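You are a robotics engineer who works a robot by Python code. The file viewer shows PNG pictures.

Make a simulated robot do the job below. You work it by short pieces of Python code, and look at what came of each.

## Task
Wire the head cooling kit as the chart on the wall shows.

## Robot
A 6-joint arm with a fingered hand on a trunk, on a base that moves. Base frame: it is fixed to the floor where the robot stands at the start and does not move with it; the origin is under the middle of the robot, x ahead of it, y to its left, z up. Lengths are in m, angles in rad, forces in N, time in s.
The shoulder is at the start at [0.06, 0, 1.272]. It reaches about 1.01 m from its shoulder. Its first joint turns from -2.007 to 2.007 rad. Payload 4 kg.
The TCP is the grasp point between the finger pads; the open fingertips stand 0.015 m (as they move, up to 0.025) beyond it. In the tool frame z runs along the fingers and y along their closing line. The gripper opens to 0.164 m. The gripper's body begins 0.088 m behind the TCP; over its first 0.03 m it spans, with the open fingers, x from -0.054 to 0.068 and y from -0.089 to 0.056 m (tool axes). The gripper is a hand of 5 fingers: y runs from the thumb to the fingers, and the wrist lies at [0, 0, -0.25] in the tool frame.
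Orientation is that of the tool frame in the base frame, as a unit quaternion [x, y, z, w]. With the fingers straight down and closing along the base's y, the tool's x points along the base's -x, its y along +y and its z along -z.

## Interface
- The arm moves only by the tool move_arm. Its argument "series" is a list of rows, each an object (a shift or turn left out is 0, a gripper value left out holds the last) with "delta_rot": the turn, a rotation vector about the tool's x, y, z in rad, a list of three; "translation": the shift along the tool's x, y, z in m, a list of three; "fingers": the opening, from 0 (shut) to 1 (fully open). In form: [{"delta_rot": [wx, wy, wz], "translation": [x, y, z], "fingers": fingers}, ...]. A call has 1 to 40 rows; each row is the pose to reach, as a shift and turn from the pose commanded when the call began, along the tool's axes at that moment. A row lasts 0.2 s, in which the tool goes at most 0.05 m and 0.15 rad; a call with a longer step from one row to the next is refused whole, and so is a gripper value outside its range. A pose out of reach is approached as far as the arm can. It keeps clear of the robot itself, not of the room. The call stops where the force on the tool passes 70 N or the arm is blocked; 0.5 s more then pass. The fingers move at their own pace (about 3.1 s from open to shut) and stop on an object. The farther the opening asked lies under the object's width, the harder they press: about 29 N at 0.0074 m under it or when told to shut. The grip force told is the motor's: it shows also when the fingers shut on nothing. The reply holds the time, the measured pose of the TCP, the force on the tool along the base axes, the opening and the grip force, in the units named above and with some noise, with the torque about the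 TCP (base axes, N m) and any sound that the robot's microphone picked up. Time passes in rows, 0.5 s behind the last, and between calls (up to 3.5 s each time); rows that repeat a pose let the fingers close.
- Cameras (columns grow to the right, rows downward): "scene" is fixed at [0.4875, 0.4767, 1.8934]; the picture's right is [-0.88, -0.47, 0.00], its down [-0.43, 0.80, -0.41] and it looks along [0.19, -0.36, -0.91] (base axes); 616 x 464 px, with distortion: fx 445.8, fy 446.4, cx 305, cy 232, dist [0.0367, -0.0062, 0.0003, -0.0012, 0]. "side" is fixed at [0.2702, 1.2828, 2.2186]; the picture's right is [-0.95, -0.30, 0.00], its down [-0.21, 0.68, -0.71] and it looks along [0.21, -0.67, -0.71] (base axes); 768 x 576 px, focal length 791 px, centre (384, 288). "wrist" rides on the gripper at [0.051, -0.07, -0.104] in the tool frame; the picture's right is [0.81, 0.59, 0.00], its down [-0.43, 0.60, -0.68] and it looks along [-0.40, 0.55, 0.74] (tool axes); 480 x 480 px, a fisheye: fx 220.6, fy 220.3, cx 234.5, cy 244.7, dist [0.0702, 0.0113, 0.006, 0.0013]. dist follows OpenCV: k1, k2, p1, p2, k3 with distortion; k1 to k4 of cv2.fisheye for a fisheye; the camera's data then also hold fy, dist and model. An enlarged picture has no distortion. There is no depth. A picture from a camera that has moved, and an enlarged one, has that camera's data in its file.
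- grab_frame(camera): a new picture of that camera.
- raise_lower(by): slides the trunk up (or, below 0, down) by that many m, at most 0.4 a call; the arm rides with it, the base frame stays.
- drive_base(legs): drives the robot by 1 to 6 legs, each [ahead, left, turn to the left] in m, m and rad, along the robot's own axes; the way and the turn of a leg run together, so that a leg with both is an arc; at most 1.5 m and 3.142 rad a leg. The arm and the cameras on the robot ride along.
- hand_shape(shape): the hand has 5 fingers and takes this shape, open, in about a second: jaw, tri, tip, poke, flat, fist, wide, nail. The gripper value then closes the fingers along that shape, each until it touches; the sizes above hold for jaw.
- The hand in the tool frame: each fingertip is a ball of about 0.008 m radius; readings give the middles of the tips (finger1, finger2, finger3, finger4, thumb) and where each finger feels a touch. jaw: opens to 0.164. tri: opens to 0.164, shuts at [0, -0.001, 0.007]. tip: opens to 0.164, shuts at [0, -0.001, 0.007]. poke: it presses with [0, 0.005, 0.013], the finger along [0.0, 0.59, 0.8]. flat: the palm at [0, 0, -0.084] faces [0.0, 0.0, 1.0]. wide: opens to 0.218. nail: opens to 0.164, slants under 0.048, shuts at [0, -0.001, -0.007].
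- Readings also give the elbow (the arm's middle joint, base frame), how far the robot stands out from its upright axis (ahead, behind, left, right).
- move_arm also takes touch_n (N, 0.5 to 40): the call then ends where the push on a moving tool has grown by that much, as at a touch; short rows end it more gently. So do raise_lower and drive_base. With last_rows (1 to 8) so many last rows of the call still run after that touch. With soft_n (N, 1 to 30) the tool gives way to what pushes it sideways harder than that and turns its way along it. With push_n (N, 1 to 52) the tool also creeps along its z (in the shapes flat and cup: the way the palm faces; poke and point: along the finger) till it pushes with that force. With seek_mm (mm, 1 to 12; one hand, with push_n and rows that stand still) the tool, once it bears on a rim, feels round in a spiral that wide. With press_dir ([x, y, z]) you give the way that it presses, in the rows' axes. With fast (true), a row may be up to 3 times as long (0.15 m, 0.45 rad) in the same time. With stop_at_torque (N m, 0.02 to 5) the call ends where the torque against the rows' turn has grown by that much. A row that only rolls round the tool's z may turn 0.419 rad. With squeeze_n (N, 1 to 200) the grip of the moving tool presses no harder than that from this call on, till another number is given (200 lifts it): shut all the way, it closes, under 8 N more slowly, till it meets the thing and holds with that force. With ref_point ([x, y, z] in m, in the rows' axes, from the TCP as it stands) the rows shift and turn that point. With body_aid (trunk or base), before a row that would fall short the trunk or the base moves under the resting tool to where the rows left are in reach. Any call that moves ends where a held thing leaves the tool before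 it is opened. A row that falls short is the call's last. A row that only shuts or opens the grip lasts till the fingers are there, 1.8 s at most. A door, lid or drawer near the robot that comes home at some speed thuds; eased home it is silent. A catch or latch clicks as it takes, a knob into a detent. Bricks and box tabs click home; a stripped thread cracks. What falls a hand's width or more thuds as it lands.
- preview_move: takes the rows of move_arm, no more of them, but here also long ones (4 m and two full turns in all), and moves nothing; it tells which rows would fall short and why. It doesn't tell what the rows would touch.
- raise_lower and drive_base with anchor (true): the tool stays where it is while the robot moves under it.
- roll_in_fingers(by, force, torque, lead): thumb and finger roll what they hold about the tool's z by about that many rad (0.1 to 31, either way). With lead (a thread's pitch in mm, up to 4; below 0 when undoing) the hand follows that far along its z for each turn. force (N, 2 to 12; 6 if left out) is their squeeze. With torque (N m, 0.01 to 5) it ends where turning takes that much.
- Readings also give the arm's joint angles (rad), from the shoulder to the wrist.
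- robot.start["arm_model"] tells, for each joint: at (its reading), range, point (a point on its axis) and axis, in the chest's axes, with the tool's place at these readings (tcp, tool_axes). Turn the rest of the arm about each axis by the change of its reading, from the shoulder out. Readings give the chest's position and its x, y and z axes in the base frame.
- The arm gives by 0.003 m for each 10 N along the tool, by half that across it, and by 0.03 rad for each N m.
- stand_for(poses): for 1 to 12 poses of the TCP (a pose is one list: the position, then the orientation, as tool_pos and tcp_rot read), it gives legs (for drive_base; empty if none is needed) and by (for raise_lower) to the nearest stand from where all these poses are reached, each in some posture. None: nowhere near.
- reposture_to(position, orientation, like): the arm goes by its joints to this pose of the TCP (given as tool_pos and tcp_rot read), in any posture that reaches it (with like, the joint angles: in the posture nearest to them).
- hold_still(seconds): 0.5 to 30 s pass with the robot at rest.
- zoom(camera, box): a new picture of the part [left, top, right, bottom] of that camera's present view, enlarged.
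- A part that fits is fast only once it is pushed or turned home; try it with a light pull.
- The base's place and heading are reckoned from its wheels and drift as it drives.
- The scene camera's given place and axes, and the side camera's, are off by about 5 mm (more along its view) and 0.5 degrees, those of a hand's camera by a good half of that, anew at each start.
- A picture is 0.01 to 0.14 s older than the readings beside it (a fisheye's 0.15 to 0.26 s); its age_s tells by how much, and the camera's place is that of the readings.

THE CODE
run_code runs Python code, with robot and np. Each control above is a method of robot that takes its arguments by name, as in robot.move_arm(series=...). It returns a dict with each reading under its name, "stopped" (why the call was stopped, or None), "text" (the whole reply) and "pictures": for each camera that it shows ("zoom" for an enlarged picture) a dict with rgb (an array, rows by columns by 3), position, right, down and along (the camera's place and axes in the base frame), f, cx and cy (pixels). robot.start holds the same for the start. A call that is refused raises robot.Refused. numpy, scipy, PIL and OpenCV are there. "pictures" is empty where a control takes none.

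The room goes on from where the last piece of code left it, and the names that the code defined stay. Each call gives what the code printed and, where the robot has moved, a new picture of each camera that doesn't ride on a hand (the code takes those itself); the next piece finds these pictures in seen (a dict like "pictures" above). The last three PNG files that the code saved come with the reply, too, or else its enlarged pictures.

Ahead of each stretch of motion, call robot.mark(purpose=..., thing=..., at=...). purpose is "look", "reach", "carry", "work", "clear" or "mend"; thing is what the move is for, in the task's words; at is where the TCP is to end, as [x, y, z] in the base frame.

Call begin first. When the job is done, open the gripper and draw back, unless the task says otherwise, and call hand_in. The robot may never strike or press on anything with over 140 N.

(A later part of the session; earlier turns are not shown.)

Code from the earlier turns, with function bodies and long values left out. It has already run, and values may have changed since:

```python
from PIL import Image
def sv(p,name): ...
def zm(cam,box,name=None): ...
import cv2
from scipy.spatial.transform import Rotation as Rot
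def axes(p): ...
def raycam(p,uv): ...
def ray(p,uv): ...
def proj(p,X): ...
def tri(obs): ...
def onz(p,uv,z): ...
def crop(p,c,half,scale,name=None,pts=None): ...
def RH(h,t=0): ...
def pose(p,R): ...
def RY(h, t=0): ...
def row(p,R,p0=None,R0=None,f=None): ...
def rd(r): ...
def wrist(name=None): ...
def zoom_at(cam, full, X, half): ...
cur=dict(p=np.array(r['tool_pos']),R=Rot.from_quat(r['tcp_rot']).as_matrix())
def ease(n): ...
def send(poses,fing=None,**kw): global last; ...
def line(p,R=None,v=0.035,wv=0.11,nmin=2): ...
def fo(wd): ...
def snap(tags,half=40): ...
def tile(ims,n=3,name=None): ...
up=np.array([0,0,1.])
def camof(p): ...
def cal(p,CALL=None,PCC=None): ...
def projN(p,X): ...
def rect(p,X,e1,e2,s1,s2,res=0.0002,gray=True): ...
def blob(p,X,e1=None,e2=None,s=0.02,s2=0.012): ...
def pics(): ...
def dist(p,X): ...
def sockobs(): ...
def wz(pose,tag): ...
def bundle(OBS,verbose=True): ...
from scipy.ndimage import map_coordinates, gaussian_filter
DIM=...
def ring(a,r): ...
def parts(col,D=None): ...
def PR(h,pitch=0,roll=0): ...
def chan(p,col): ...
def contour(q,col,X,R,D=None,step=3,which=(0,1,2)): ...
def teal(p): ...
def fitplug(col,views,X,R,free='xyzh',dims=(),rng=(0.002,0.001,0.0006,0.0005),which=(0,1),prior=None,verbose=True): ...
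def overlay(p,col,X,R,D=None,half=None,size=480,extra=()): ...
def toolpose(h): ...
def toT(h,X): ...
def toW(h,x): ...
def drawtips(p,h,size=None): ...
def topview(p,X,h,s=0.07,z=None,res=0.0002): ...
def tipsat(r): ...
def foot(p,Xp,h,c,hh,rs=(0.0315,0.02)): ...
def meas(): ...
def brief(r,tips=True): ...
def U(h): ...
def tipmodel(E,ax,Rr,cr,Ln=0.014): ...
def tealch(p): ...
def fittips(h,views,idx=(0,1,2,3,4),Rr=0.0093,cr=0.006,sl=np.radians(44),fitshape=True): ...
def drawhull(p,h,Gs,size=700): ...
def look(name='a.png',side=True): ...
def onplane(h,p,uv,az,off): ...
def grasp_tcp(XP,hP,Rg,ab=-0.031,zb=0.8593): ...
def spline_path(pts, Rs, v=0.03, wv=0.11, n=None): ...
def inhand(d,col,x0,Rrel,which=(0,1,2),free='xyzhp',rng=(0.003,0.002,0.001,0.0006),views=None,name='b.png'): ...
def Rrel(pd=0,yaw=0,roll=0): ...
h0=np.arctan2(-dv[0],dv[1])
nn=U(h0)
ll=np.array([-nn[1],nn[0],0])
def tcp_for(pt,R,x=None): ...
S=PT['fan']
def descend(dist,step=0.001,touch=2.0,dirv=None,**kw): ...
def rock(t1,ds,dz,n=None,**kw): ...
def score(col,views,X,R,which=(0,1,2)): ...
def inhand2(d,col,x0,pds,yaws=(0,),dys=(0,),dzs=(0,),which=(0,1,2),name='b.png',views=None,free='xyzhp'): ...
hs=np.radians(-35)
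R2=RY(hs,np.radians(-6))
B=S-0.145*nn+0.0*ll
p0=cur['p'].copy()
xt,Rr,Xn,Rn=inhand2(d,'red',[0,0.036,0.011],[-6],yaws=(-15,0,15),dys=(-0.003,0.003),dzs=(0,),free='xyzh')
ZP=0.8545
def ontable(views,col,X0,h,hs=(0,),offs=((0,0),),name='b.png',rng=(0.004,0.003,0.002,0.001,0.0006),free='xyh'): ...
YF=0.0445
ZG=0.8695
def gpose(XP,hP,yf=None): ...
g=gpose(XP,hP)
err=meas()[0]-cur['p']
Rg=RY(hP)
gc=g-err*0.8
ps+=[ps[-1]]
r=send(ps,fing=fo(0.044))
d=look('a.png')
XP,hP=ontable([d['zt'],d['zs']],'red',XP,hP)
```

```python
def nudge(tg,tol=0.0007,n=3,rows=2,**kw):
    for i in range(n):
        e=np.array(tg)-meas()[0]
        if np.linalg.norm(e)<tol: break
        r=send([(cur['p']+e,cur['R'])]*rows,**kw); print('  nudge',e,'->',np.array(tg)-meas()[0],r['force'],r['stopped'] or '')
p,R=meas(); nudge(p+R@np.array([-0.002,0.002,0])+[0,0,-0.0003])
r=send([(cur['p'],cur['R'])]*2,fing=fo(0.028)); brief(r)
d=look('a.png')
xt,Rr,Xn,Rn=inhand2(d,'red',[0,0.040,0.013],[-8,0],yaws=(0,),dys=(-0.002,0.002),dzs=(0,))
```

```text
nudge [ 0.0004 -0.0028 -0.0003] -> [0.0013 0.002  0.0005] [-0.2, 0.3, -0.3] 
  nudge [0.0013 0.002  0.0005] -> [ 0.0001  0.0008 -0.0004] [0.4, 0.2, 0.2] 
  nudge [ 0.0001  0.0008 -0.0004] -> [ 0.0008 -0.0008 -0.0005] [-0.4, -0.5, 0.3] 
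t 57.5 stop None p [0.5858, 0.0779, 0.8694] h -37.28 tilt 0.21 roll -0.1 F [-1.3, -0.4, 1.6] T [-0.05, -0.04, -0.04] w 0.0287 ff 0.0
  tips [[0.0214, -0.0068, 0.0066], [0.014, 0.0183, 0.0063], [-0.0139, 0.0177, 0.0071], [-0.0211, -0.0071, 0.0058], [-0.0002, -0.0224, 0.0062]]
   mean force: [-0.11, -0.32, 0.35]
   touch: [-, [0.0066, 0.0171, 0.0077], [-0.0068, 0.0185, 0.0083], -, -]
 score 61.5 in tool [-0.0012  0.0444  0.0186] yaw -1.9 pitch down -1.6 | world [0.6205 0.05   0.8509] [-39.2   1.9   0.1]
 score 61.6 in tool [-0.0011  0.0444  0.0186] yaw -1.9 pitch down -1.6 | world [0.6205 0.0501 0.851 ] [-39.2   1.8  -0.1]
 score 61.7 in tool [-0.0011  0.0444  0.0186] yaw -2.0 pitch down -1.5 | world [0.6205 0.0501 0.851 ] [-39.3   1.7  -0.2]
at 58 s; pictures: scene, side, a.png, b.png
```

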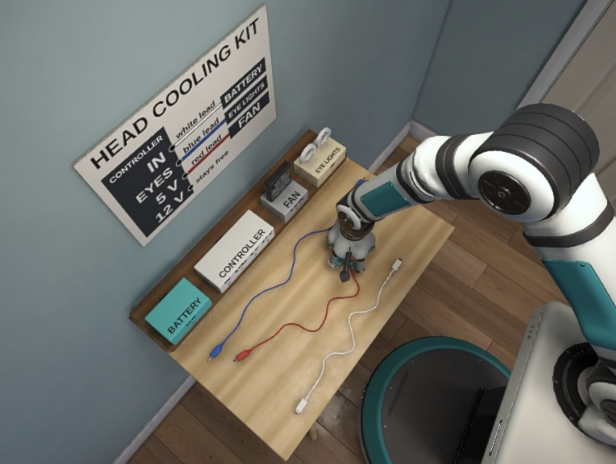

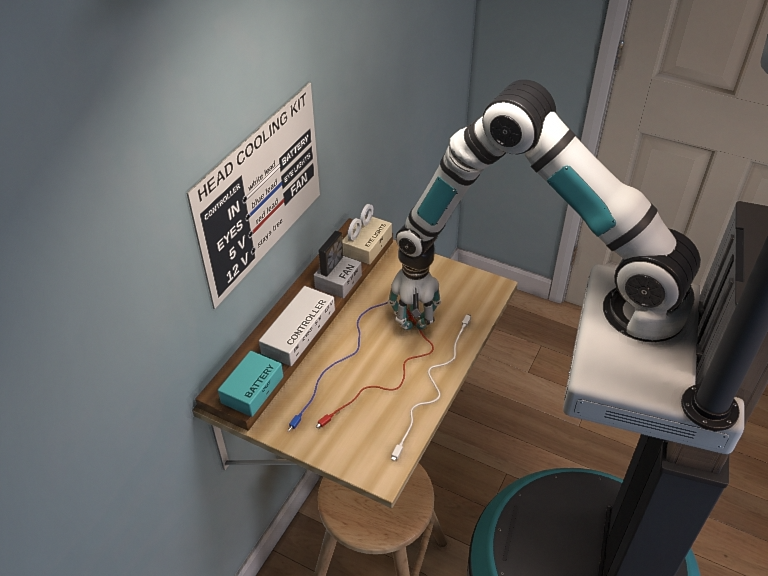

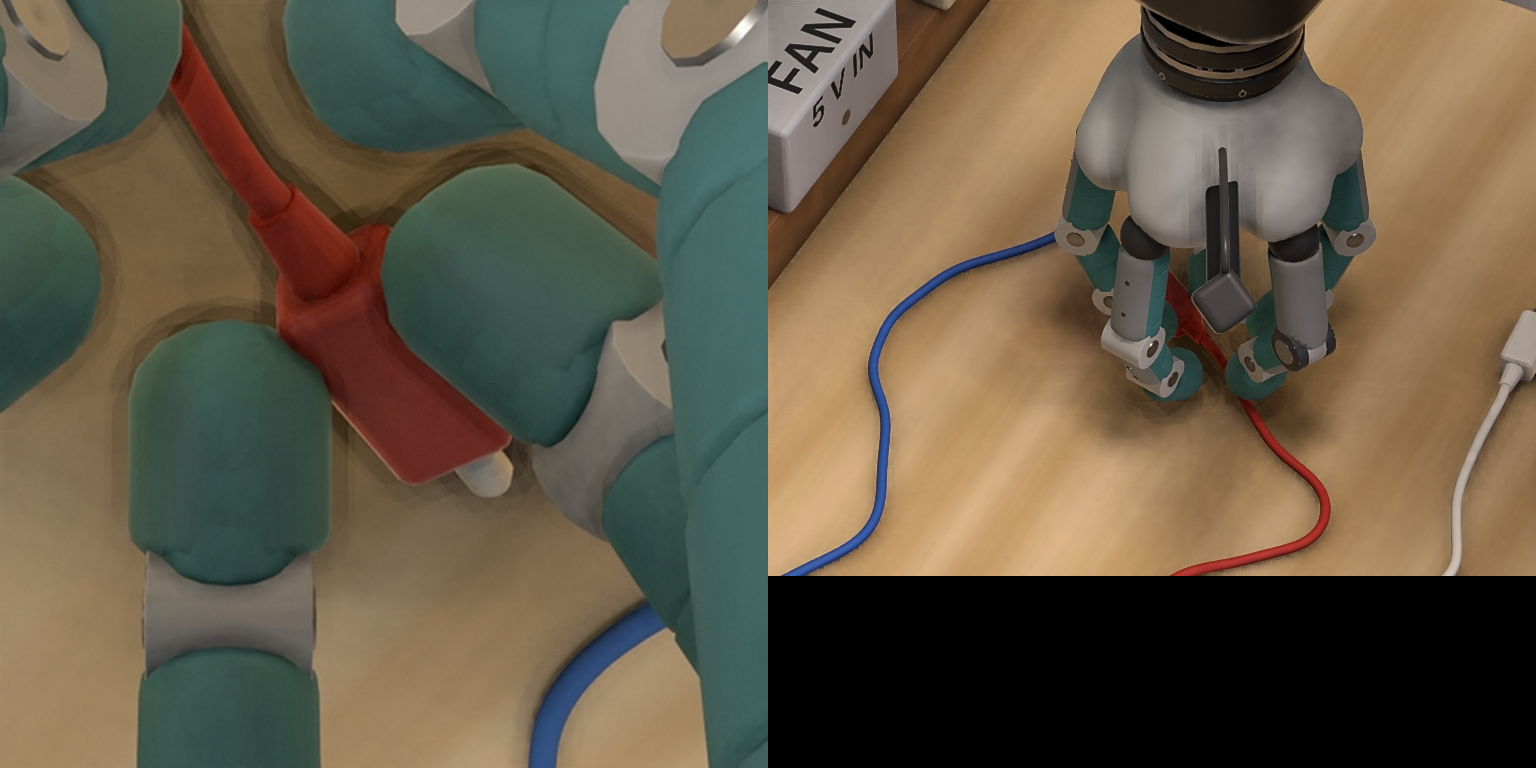

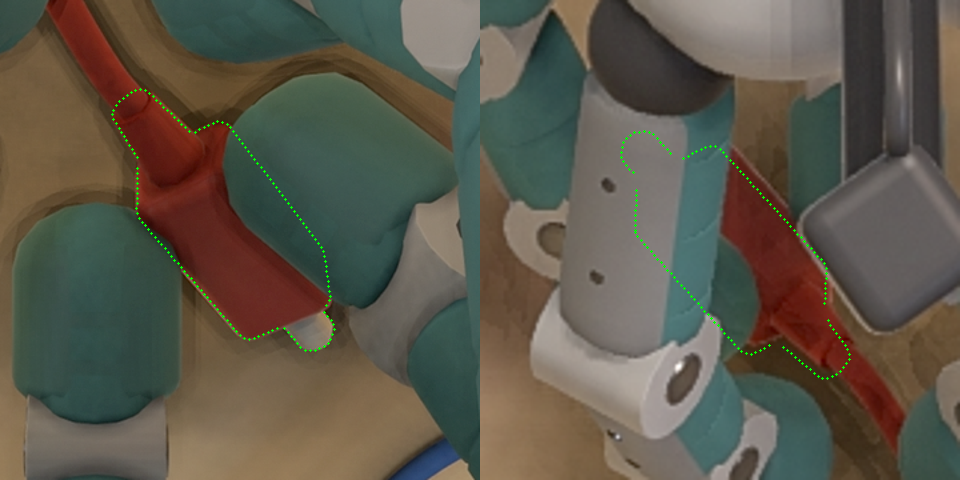

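```python
xt=np.array([-0.0005,0.041,0.0148]); Rr=Rrel(0,np.radians(-1.5))
def tip_tool(xt,Rr,col): return xt+Rr[:,0]*DIM[col]['pin']
def hand_for(Sk,gap,xt,Rr,col,pitch=0.0):
    # hand pose that puts the pin's tip 'gap' before the socket, plug along the socket's axis
    ax=Rr[:,0]; yaw=np.arctan2(ax[0],ax[1]); pd=np.arcsin(ax[2])
    R=RY(h0-yaw,pd+pitch)
    return Sk-gap*nn-R@tip_tool(xt,Rr,col),R
g,Rg=hand_for(S,0.012,xt,Rr,'red',np.radians(1))
robot.mark(purpose='carry',thing='plug of the red lead',at=list(g))
p0=cur['p'].copy()
ps=spline_path([p0+[0,0,0.018],g-0.03*nn+[0,0,0.001],g],[cur['R'],Rg,Rg],v=0.012,wv=0.08); ps+=[ps[-1]]*2
r=send(ps); brief(r); print(meas()[0]-g)
d=look('a.png')
xt,Rr,Xn,Rn=inhand2(d,'red',xt,[-5,0],yaws=(-1.5,),dys=(-0.002,0.002),dzs=(0,))
for v in (d['zt'],d['zs']): print(blob(v,S))
```

```text
t 60.3 stop None p [0.6871, 0.0482, 0.9106] h -8.76 tilt 0.88 roll 0.15 F [0.7, 0.2, -0.1] T [-0.03, -0.03, 0.0] w 0.0284 ff 0.1
  tips [[0.0214, -0.0068, 0.0066], [0.0121, 0.0178, 0.006], [-0.0135, 0.0168, 0.0076], [-0.0211, -0.0071, 0.0058], [-0.0002, -0.0224, 0.0062]]
   mean force: [0.35, 0.23, -0.12]
   touch: [-, [0.0076, 0.0169, 0.0081], [-0.0065, 0.0182, 0.0088], -, -]
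[ 0.     -0.0008  0.0012]
 score 51.3 in tool [-0.0025  0.0418  0.0157] yaw -5.7 pitch down -1.8 | world [0.7283 0.0393 0.8955] [-14.4   2.6   0.5]
 score 51.7 in tool [-0.0025  0.0417  0.0156] yaw -5.7 pitch down -1.6 | world [0.7282 0.0394 0.8956] [-14.5   2.4   0.3]
 score 51.7 in tool [-0.0025  0.0417  0.0156] yaw -5.7 pitch down -1.6 | world [0.7282 0.0394 0.8956] [-14.5   2.5   0.3]
None
None
at 61 s; pictures: scene, side, a.png, b.png
```

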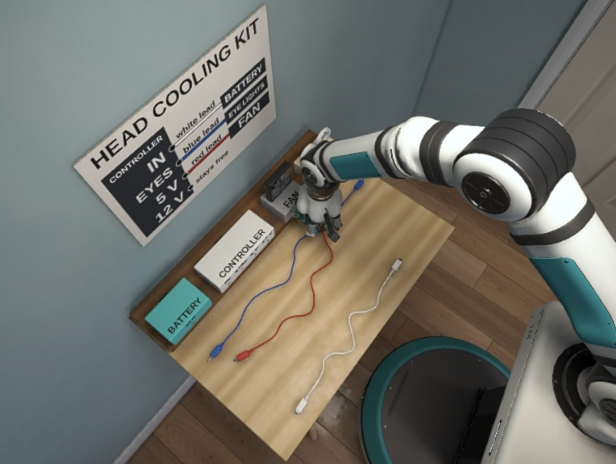

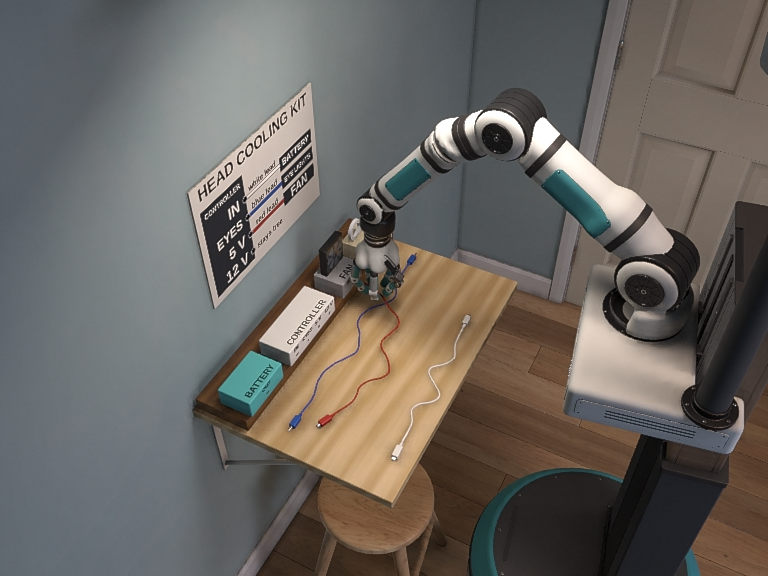

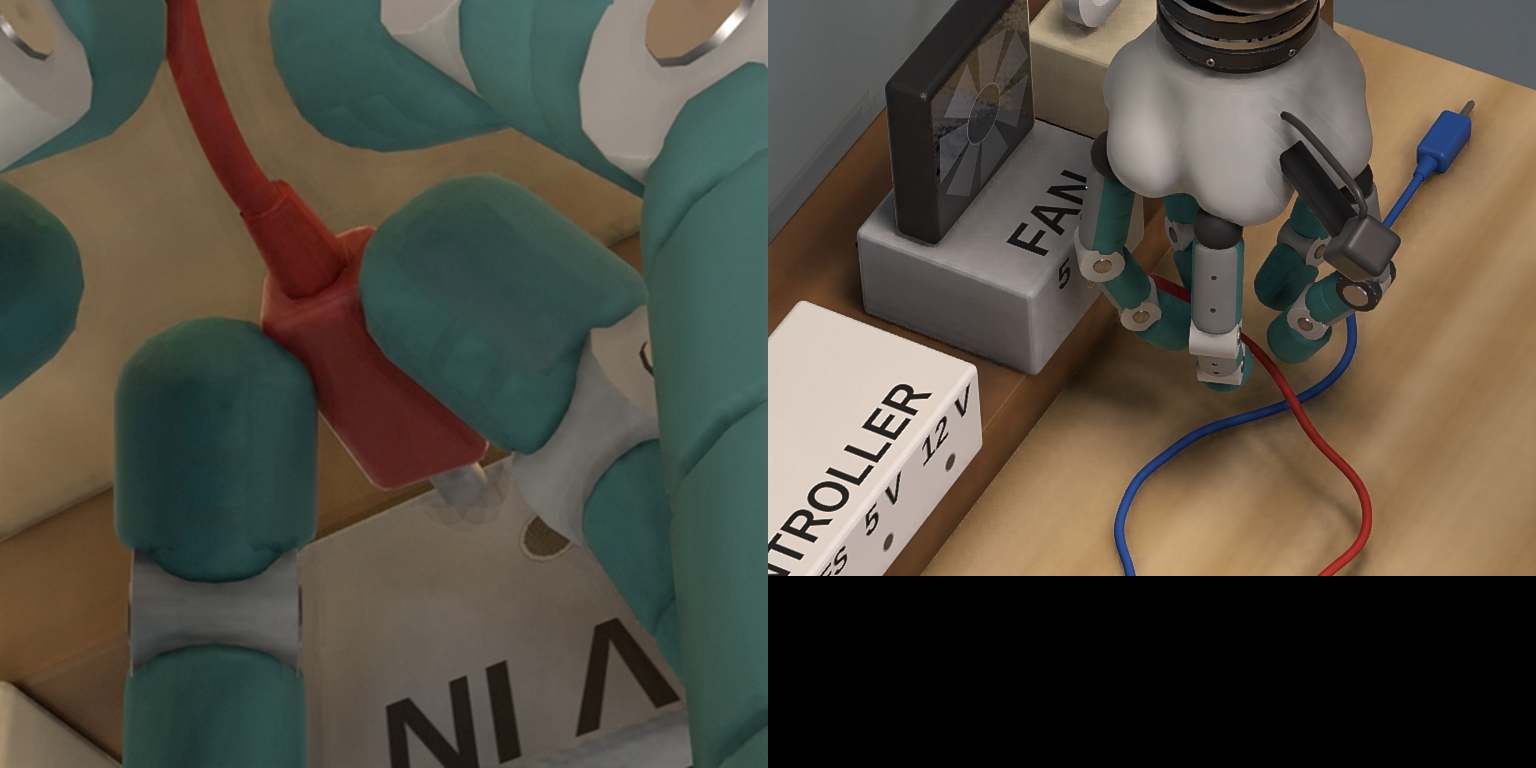

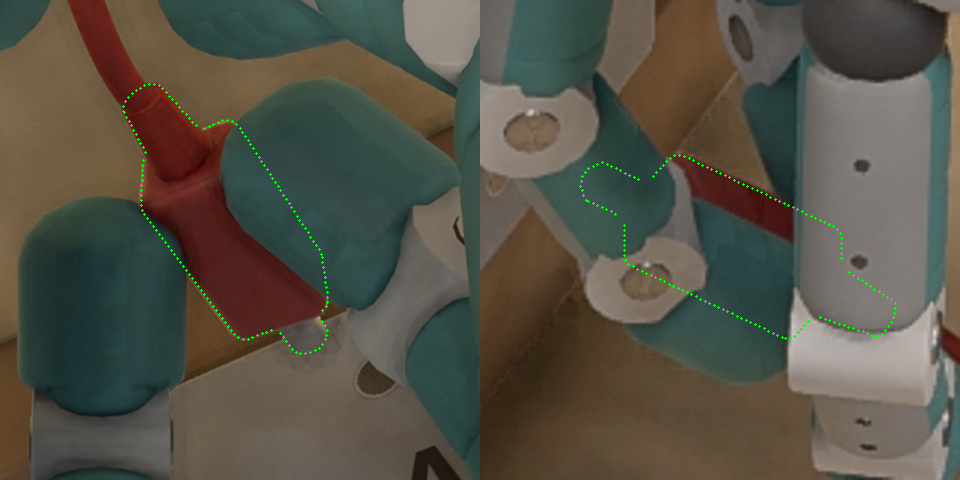

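```python
def face_view(d,Sk,extra=(),s=0.014,name='c.png',half=30):
    z=zoom_at('wrist',d['w'],Sk,40); z['pose']=d['w']['pose']; q=cal(z); res=0.00004
    im,ok=rect(q,Sk,-ll,-up,s,s,res,gray=False); im=np.clip(255*(im/ max(1,np.percentile(im,99)))**0.8,0,255).astype(np.uint8)
    c=im.shape[0]//2
    for k in range(-10,11,1):
        L=8 if k%5 else 20
        cv2.line(im,(c+k*25,0),(c+k*25,L),(255,255,0),1); cv2.line(im,(0,c+k*25),(L,c+k*25),(255,255,0),1)
    cv2.drawMarker(im,(c,c),(0,255,0),cv2.MARKER_CROSS,30,1)
    for Y in extra:
        e=np.array(Y)-Sk; cv2.drawMarker(im,(int(c-e@ll/res),int(c-e[2]/res)),(255,0,255),cv2.MARKER_TILTED_CROSS,20,1)
    if name: Image.fromarray(im).save(name)
    return z,im
tip=Xn+Rn[:,0]*DIM['red']['pin']
print('tip - socket (n,l,z)',(tip-S)@nn,(tip-S)@ll,(tip-S)[2])
z,im=face_view(d,S,[tip])
```

```text
tip - socket (n,l,z) -0.011164089212770435 -0.003371670982911386 0.0006264490375144094
at 61 s; pictures: c.png
```

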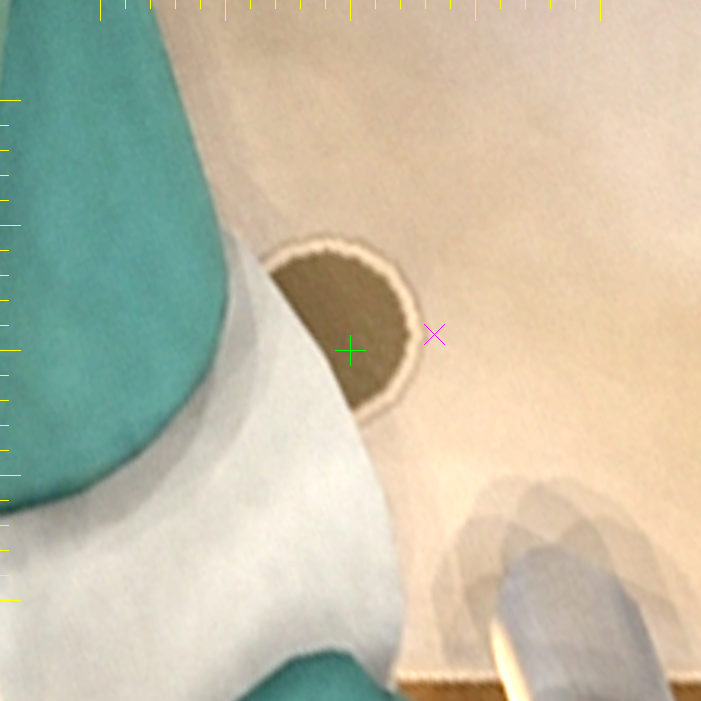

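```python
def goto(g,Rg,v=0.004,wv=0.03,settle=2,comp=1.0,**kw):
    p,R=meas(); err=p-cur['p']; Re=R@cur['R'].T
    Rc=Rot.from_rotvec(-Rot.from_matrix(Re).as_rotvec()*[0,0,1]*comp).as_matrix()@Rg
    ps=line(g-err*comp,Rc,v=v,wv=wv); ps+=[ps[-1]]*settle
    return send(ps,**kw)
Sv=S+0.001*ll+[0,0,0.0008]
g,Rg=hand_for(Sv,0.004,xt,Rr,'red',np.radians(1.5))
robot.mark(purpose='carry',thing='plug of the red lead',at=list(g))
r=goto(g,Rg); brief(r); print(meas()[0]-g)
d=look('a.png')
xt,Rr,Xn,Rn=inhand2(d,'red',xt,[-2],yaws=(-5.7,),dys=(0,),dzs=(0,))
tip=Xn+Rn[:,0]*DIM['red']['pin']
print('tip - socket (n,l,z)',(tip-S)@nn,(tip-S)@ll,(tip-S)[2])
z,im=face_view(d,S,[tip])
```

```text
t 61.8 stop None p [0.6949, 0.0473, 0.91] h -4.62 tilt 0.08 roll 0.08 F [-0.5, -0.3, 0.5] T [-0.01, 0.0, 0.01] w 0.0289 ff 0.1
  tips [[0.0214, -0.0068, 0.0066], [0.0123, 0.0184, 0.0071], [-0.013, 0.017, 0.0074], [-0.0211, -0.0071, 0.0058], [-0.0002, -0.0224, 0.0062]]
   mean force: [0.08, 0.38, -0.03]
   touch: [-, [0.0063, 0.0184, 0.0081], [-0.0063, 0.0194, 0.009], -, -]
[ 0.0004 -0.0002 -0.0017]
 score 57.1 in tool [-0.0042  0.0443  0.0175] yaw -2.0 pitch down -5.6 | world [0.7388 0.0396 0.8926] [-6.7  5.7 -0.2]
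tip - socket (n,l,z) -0.0007885031921522731 -5.192265000015237e-07 -0.0019272248492234745
at 62 s; pictures: scene, side, a.png, b.png, c.png
```

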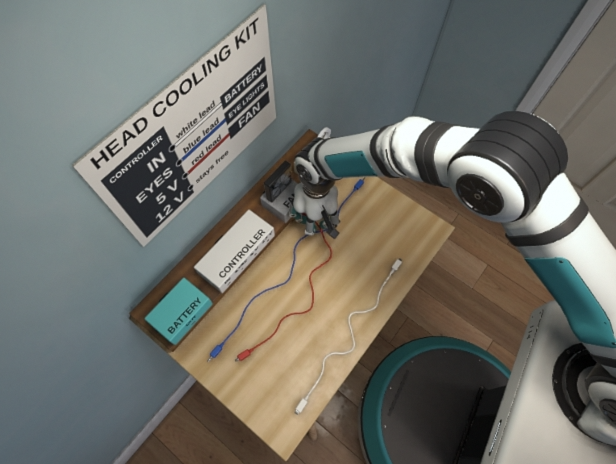

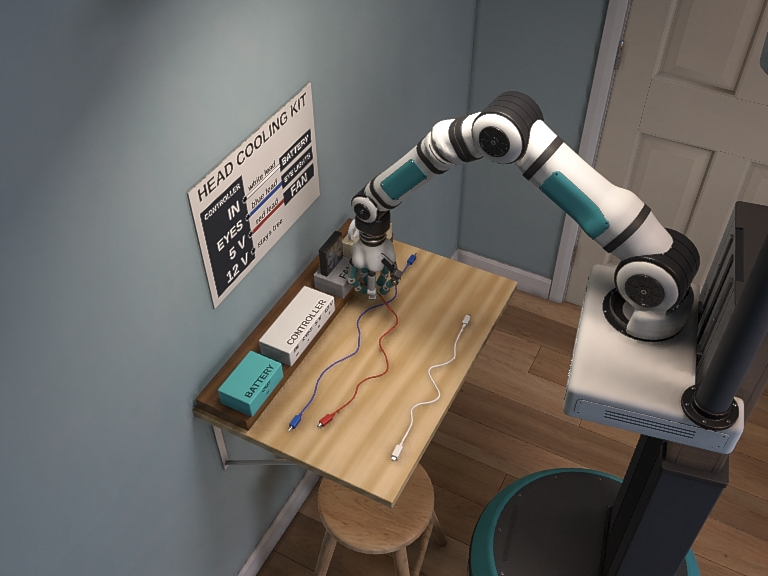

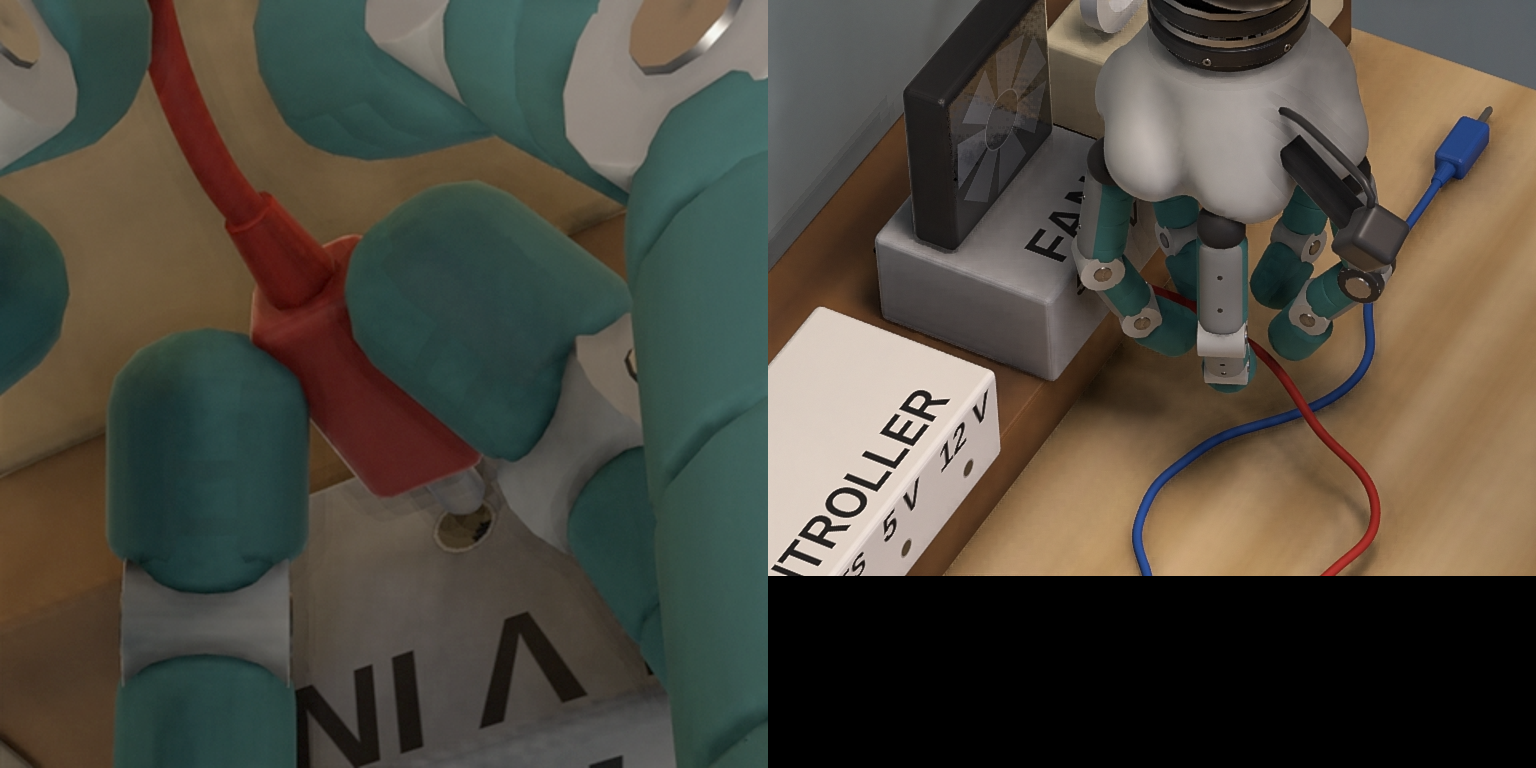

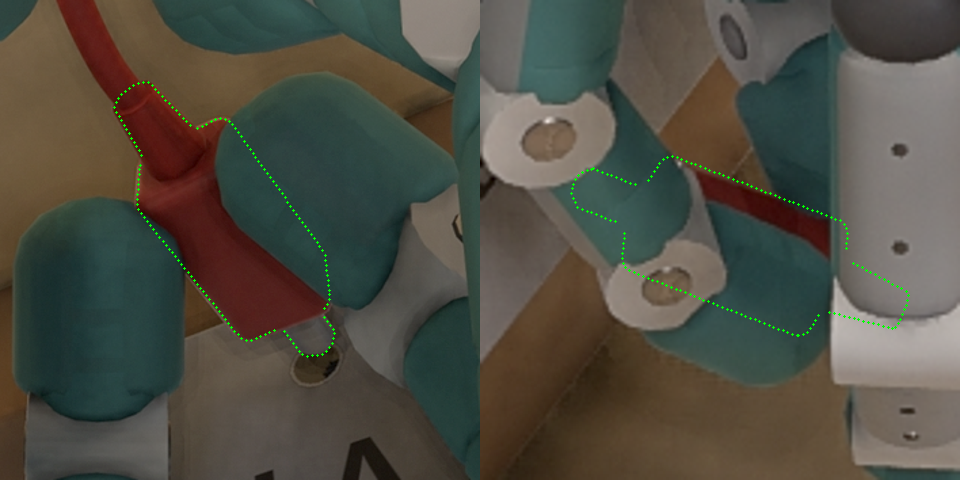

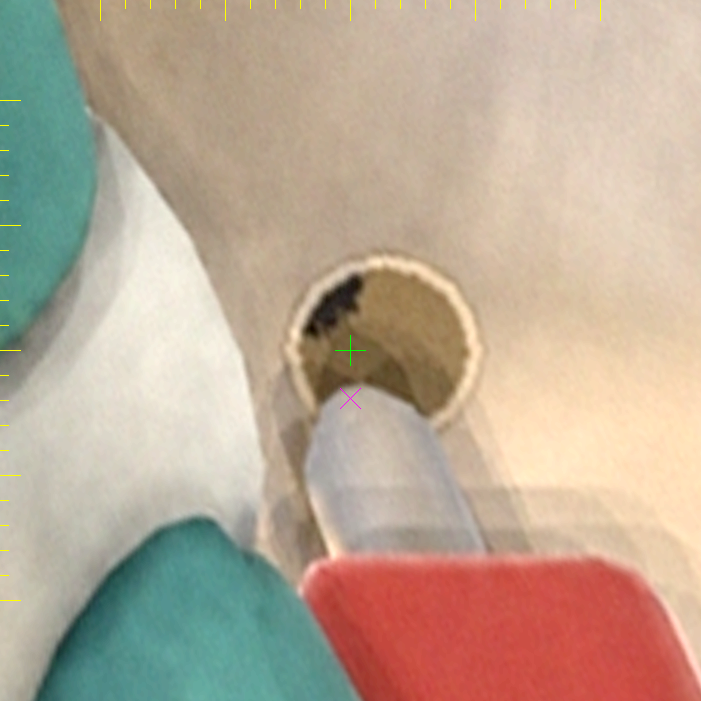

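```python
def inhandW(d,col,xt,Rr,zp=0.015,sz=0.0007,views=None,name='b.png',free='xyzhp',which=(0,1,2),verbose=True):
    p,R=toolpose(d); vs=[d['zt']] if views is None else views
    def prior(X,Rp):
        x=(X-p)@R; ax=R.T@Rp[:,0]; q=x+ax*((0.018-x[1])/ax[1])
        return np.array([(q[2]-zp)/sz*3])
    X,Rp,_=fitplug(col,vs,p+R@np.array(xt),R@Rr,free=free,rng=(0.002,0.001,0.0006,0.0005),which=which,prior=prior,verbose=False)
    xt=toT(d,X); Rr=R.T@Rp; ax=Rr[:,0]; e=Rot.from_matrix(Rp).as_euler('ZYX')
    if verbose: print(' in tool',xt,'yaw',round(np.degrees(np.arctan2(ax[0],ax[1])),1),'pitch down',round(np.degrees(np.arcsin(ax[2])),1),'| world hpr',np.round(np.degrees([e[0],-e[1],e[2]]),1),'score',round(score(col,vs,X,Rp),1))
    if name: tile([overlay(v,col,X,Rp,size=700) for v in vs],3,name)
    return xt,Rr,X,Rp
d['zf']=z
for zp in (0.0135,0.015,0.0165):
    xt,Rr,Xn,Rn=inhandW(d,'red',[-0.0025,0.0417,0.0156],Rrel(np.radians(-1.6),np.radians(-5.7)),zp=zp,sz=0.0002)
    tip=Xn+Rn[:,0]*DIM['red']['pin']; Sv=S-0.0013*ll
    print('   tip - socket (n,l,z)',np.array([(tip-Sv)@nn,(tip-Sv)@ll,(tip-Sv)[2]]))
xt,Rr,Xn,Rn=inhandW(d,'red',[-0.0025,0.0417,0.0156],Rrel(np.radians(-1.6),np.radians(-5.7)),zp=0.015,sz=1)
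```

```text
in tool [-0.0035  0.043   0.0162] yaw -2.6 pitch down -4.1 | world hpr [-7.2  4.1 -0.1] score 47.7
   tip - socket (n,l,z) [-0.0021  0.0018 -0.0009]
 in tool [-0.0035  0.0431  0.0162] yaw -2.5 pitch down -4.2 | world hpr [-7.2  4.2 -0.1] score 47.7
   tip - socket (n,l,z) [-0.0021  0.0017 -0.0009]
 in tool [-0.003   0.0421  0.0152] yaw -2.9 pitch down -3.0 | world hpr [-7.5  3.1 -0. ] score 47.0
   tip - socket (n,l,z) [-0.003   0.0021 -0.0001]
 in tool [-0.0035  0.0431  0.0162] yaw -2.6 pitch down -4.1 | world hpr [-7.2  4.2 -0.1] score 47.7
at 62 s; pictures: b.png
```

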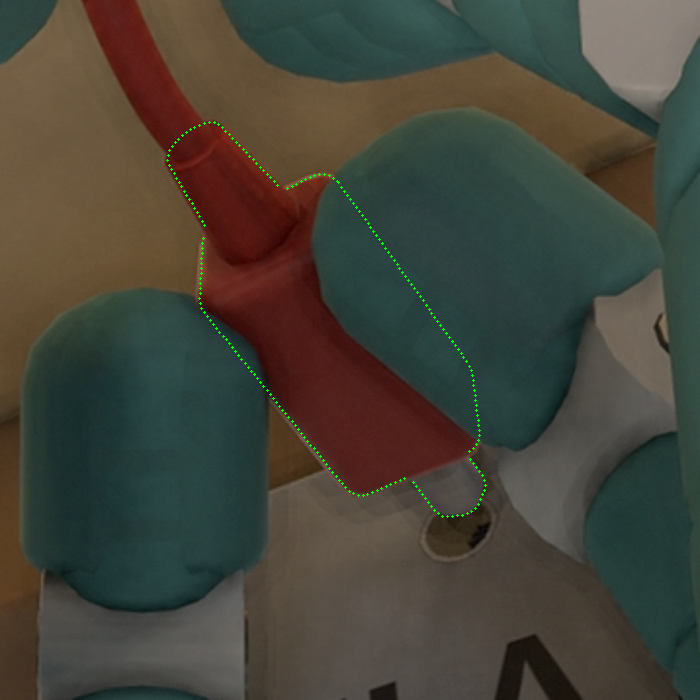

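```python
robot.mark(purpose='work',thing='plug of the red lead into the fan',at=list(meas()[0]+0.012*nn))
r=send([(cur['p']-0.0017*ll+[0,0,0.0005],cur['R'])]*2); brief(r,0)
r=descend(0.012,touch=3.0,dirv=nn); brief(r)
d=look('a.png')
xt,Rr,Xn,Rn=inhandW(d,'red',xt,Rr,which=(0,1))
print('face - socket (n,l,z)',np.array([(Xn-S)@nn,(Xn-S)@ll,(Xn-S)[2]]))
z,im=face_view(d,S,[Xn])
```

```text
t 62.4 stop None p [0.6934, 0.0461, 0.9108] h -4.62 tilt 0.08 roll 0.08 F [0.3, -0.2, -1.0] T [0.02, 0.0, 0.0] w 0.0288 ff 0.1
   touch: [-, [0.0069, 0.0174, 0.0085], [-0.0072, 0.0186, 0.0092], -, -]
t 65.1 stop stopped in row 11: the force on the tool changed by as much as was asked; the commanded pose now lies on the row's line, as far along as the tool got p [0.7009, 0.0426, 0.9123] h -4.46 tilt -0.01 roll 0.16 F [-3.5, 0.6, 0.4] T [0.02, -0.01, -0.01] w 0.0291 ff 0.0
  tips [[0.0214, -0.0068, 0.0066], [0.0126, 0.0169, 0.0061], [-0.0131, 0.0174, 0.0055], [-0.0211, -0.0071, 0.0058], [-0.0002, -0.0224, 0.0062]]
   touch: [-, [0.0071, 0.017, 0.0075], [-0.0069, 0.0181, 0.0093], -, -]
   stopped in row 11: the force on the tool changed by as much as was asked; the commanded pose now lies on the row's line, as far along as the tool got
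 in tool [-0.005   0.0409  0.0132] yaw -7.5 pitch down -4.4 | world hpr [-12.    4.4   0.3] score 6.1
face - socket (n,l,z) [-0.0069 -0.0052  0.0036]
at 66 s; pictures: scene, side, a.png, b.png, c.png
```

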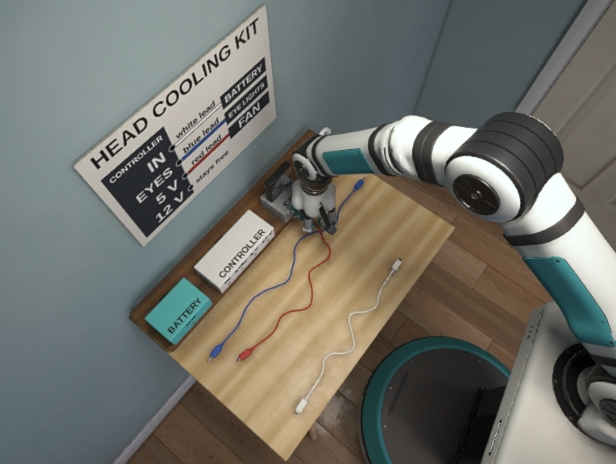

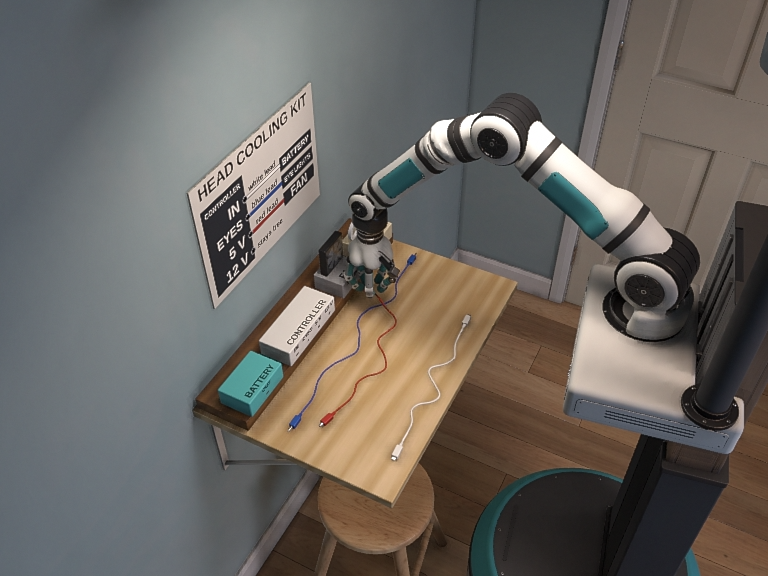

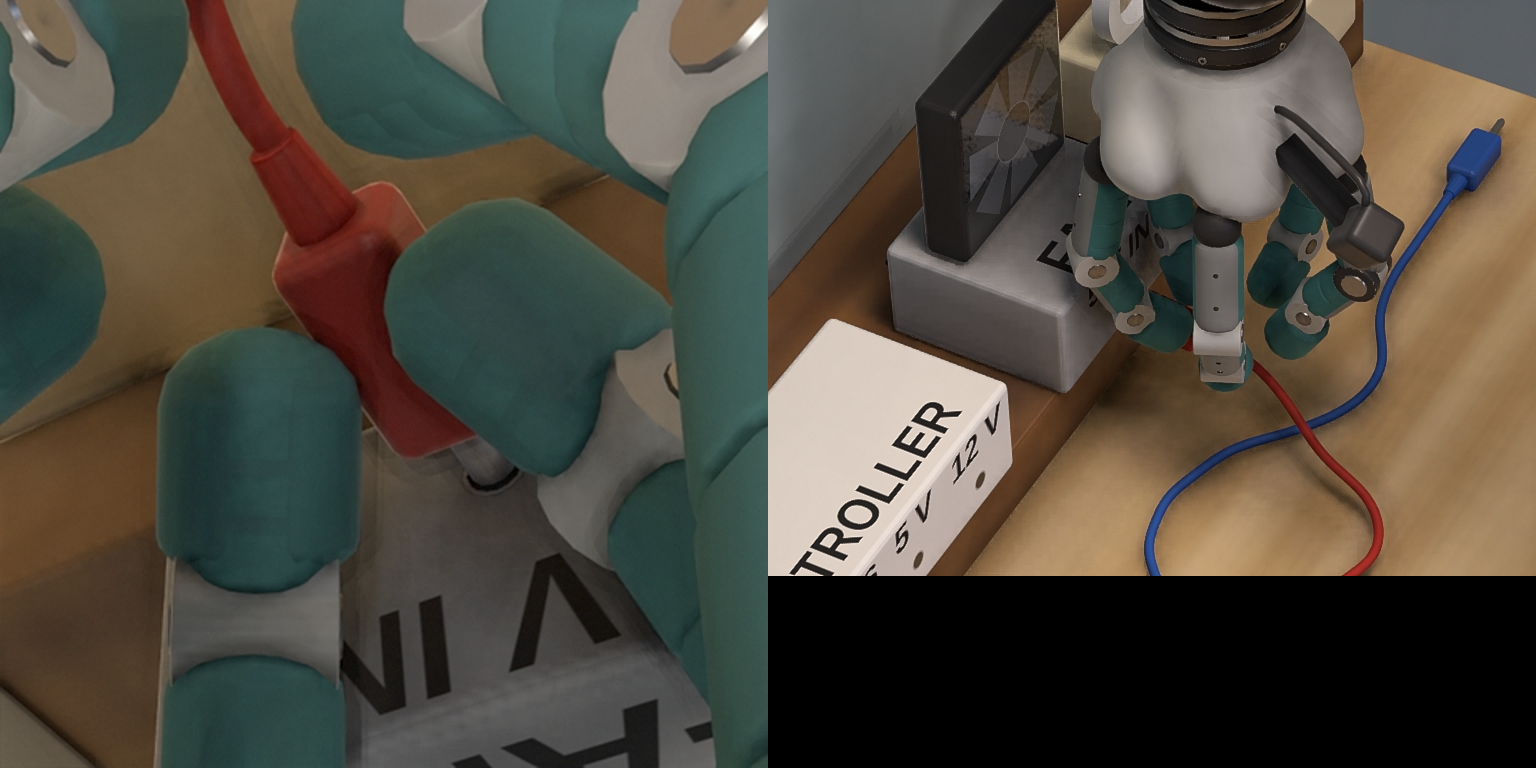

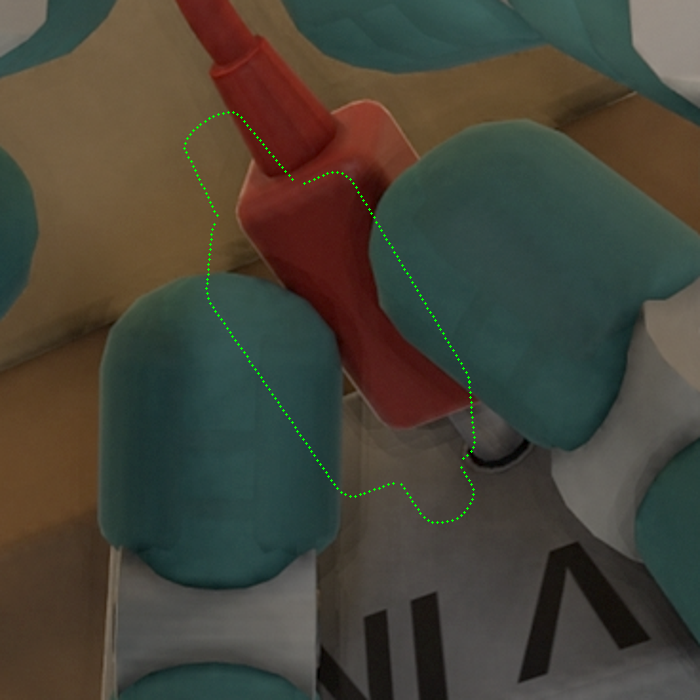

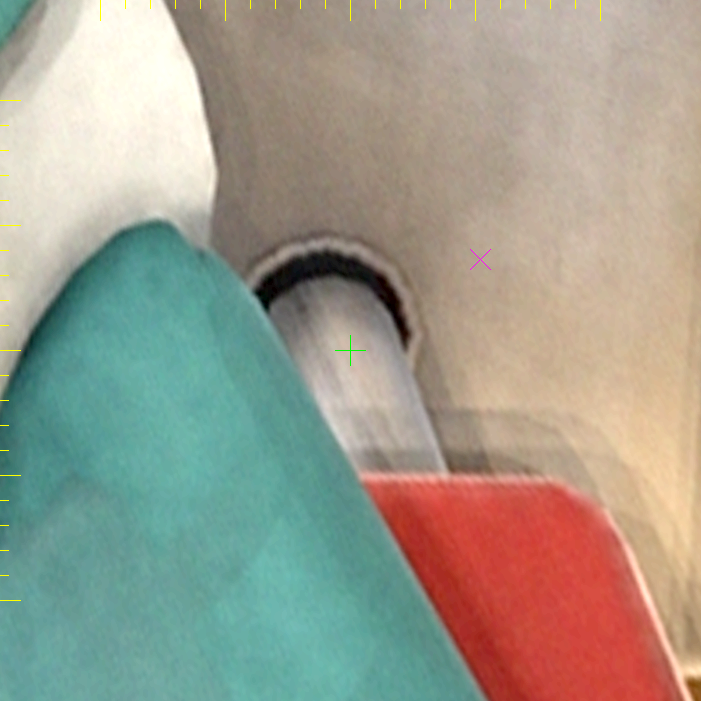

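```python
Sv=S+0.0009*ll+[0,0,0.0008]
def insocket(d,col,Sv,depths=(0.001,0.003),pitches=(0,6,12),yaws=(-5,0,5),views=None,which=(0,1),name='b.png',w=1.0):
    vs=[d['zt']] if views is None else views; best=[]
    def prior(X,Rp):
        ax=Rp[:,0]; q=X+ax*(((Sv-X)@nn)/(ax@nn)); e=q-Sv
        return np.repeat(np.array([e@ll,e[2]])/0.0005*w,15)
    for dp in depths:
        for pt in pitches:
            for yw in yaws:
                Rp=PR(h0+np.radians(yw),np.radians(pt)); X=Sv+Rp[:,0]*(dp-DIM[col]['pin'])
                X,Rp,_=fitplug(col,vs,X,Rp,free='xyzhp',rng=(0.002,0.001,0.0006),which=which,prior=prior,verbose=False)
                best.append((score(col,vs,X,Rp,which),X,Rp))
    best.sort(key=lambda b:-b[0])
    for sc,X,Rp in best[:3][::-1]:
        e=Rot.from_matrix(Rp).as_euler('ZYX'); print(' score',round(sc,1),'gap to face',round((Sv-X)@nn,4),'l,z',round((X-Sv)@ll,4),round((X-Sv)[2],4),'yaw',round(np.degrees(e[0]-h0),1),'pitch',round(-np.degrees(e[1]),1),'in tool',toT(d,X))
    if name: tile([overlay(v,col,X,Rp,size=700) for v in vs+[d['zs']]],3,name)
    return X,Rp
Xn,Rn=insocket(d,'red',Sv)
```

```text
score 46.8 gap to face 0.0082 l,z -0.0002 -0.0014 yaw 3.0 pitch 9.5 in tool [0.001  0.0401 0.0175]
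 score 46.8 gap to face 0.0082 l,z -0.0002 -0.0015 yaw 3.1 pitch 9.6 in tool [0.001  0.0401 0.0175]
 score 46.8 gap to face 0.0082 l,z -0.0002 -0.0015 yaw 3.1 pitch 9.7 in tool [0.001  0.0401 0.0175]
at 66 s; pictures: b.png
```

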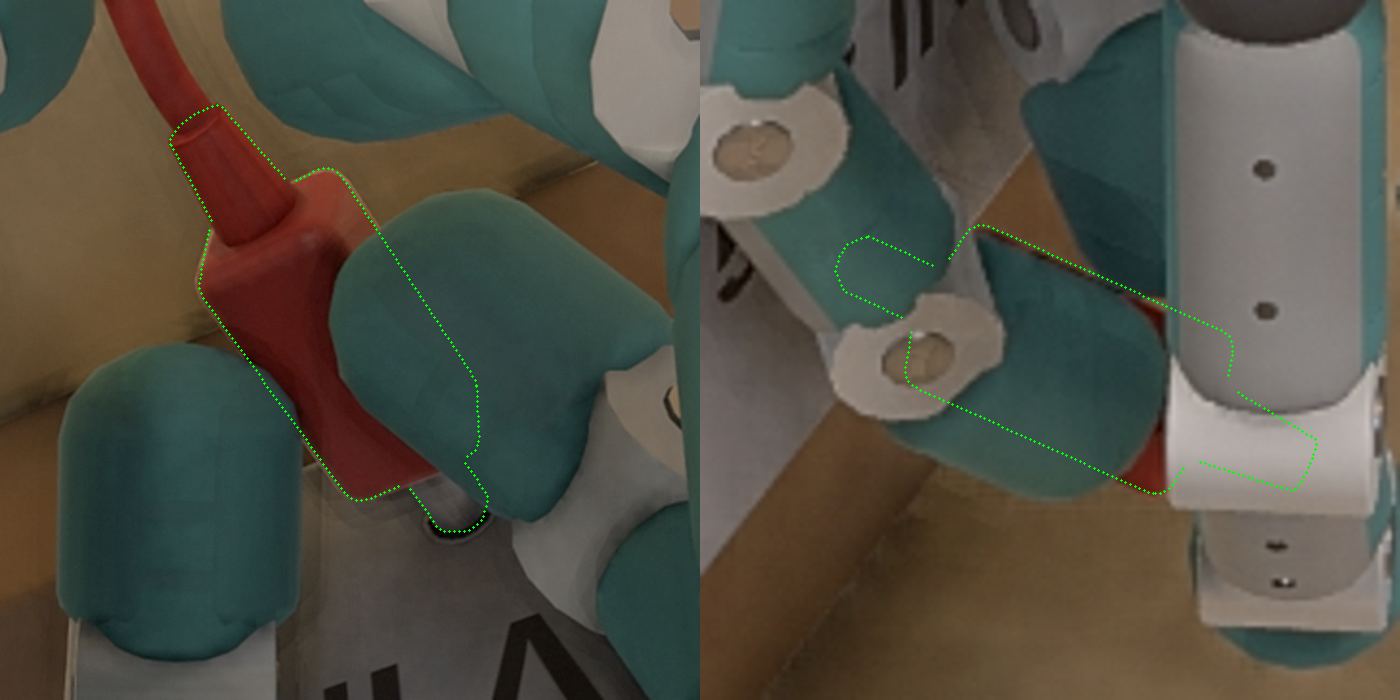

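```python
hs=np.radians(-22)
R2=RY(hs,np.radians(-7)); Fp=S-0.118*nn; Fp[2]=ZP+0.003
g=Fp-R2@np.array([0.001,0.040,0.0175]); print(g)
robot.mark(purpose='mend',thing='plug of the red lead',at=list(g))
p0=cur['p'].copy(); err=meas()[0]-p0
ps=spline_path([p0-0.008*nn+[0,0,-0.001],p0-0.05*nn+[0,0,-0.018],g+[0,0,0.006]+0.012*nn,g],[cur['R'],RY(h0,np.radians(-3)),R2,R2],v=0.011,wv=0.06)
r=send(ps); brief(r)
r=send([(cur['p'],cur['R'])]*2,fing=fo(0.047)); brief(r)
d=look('a.png')
XP,hP=ontable([d['zt'],d['zs']],'red',Fp,hs,hs=(-12,0,12),offs=((0,0),(-0.004,0),(0.004,0),(0,0.004),(0,-0.004))); print(toT(d,XP))
```

```text
[0.5976 0.0725 0.8797]
t 68.1 stop None p [0.598, 0.0706, 0.8789] h -21.73 tilt -6.78 roll 0.02 F [0.4, -0.3, -0.6] T [0.02, 0.05, -0.03] w 0.0291 ff 0.0
  tips [[0.0214, -0.0068, 0.0066], [0.0134, 0.0185, 0.0053], [-0.0133, 0.0184, 0.0061], [-0.0211, -0.0071, 0.0058], [-0.0002, -0.0224, 0.0062]]
t 69.1 stop None p [0.5982, 0.0706, 0.8789] h -21.73 tilt -6.78 roll 0.02 F [0.4, -0.4, -0.4] T [0.03, 0.02, -0.01] w 0.0478 ff 0.0
  tips [[0.03, -0.0101, 0.0059], [0.0181, 0.0246, 0.0066], [-0.0181, 0.025, 0.0065], [-0.0303, -0.0101, 0.0062], [0.0001, -0.0309, 0.0072]]
   mean force: [-0.32, 0.06, 0.14]
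on table [0.6328 0.0534 0.8545] -11.6 score 9.8
[-0.0032  0.0411  0.0197]
at 69 s; pictures: scene, side, a.png, b.png
```

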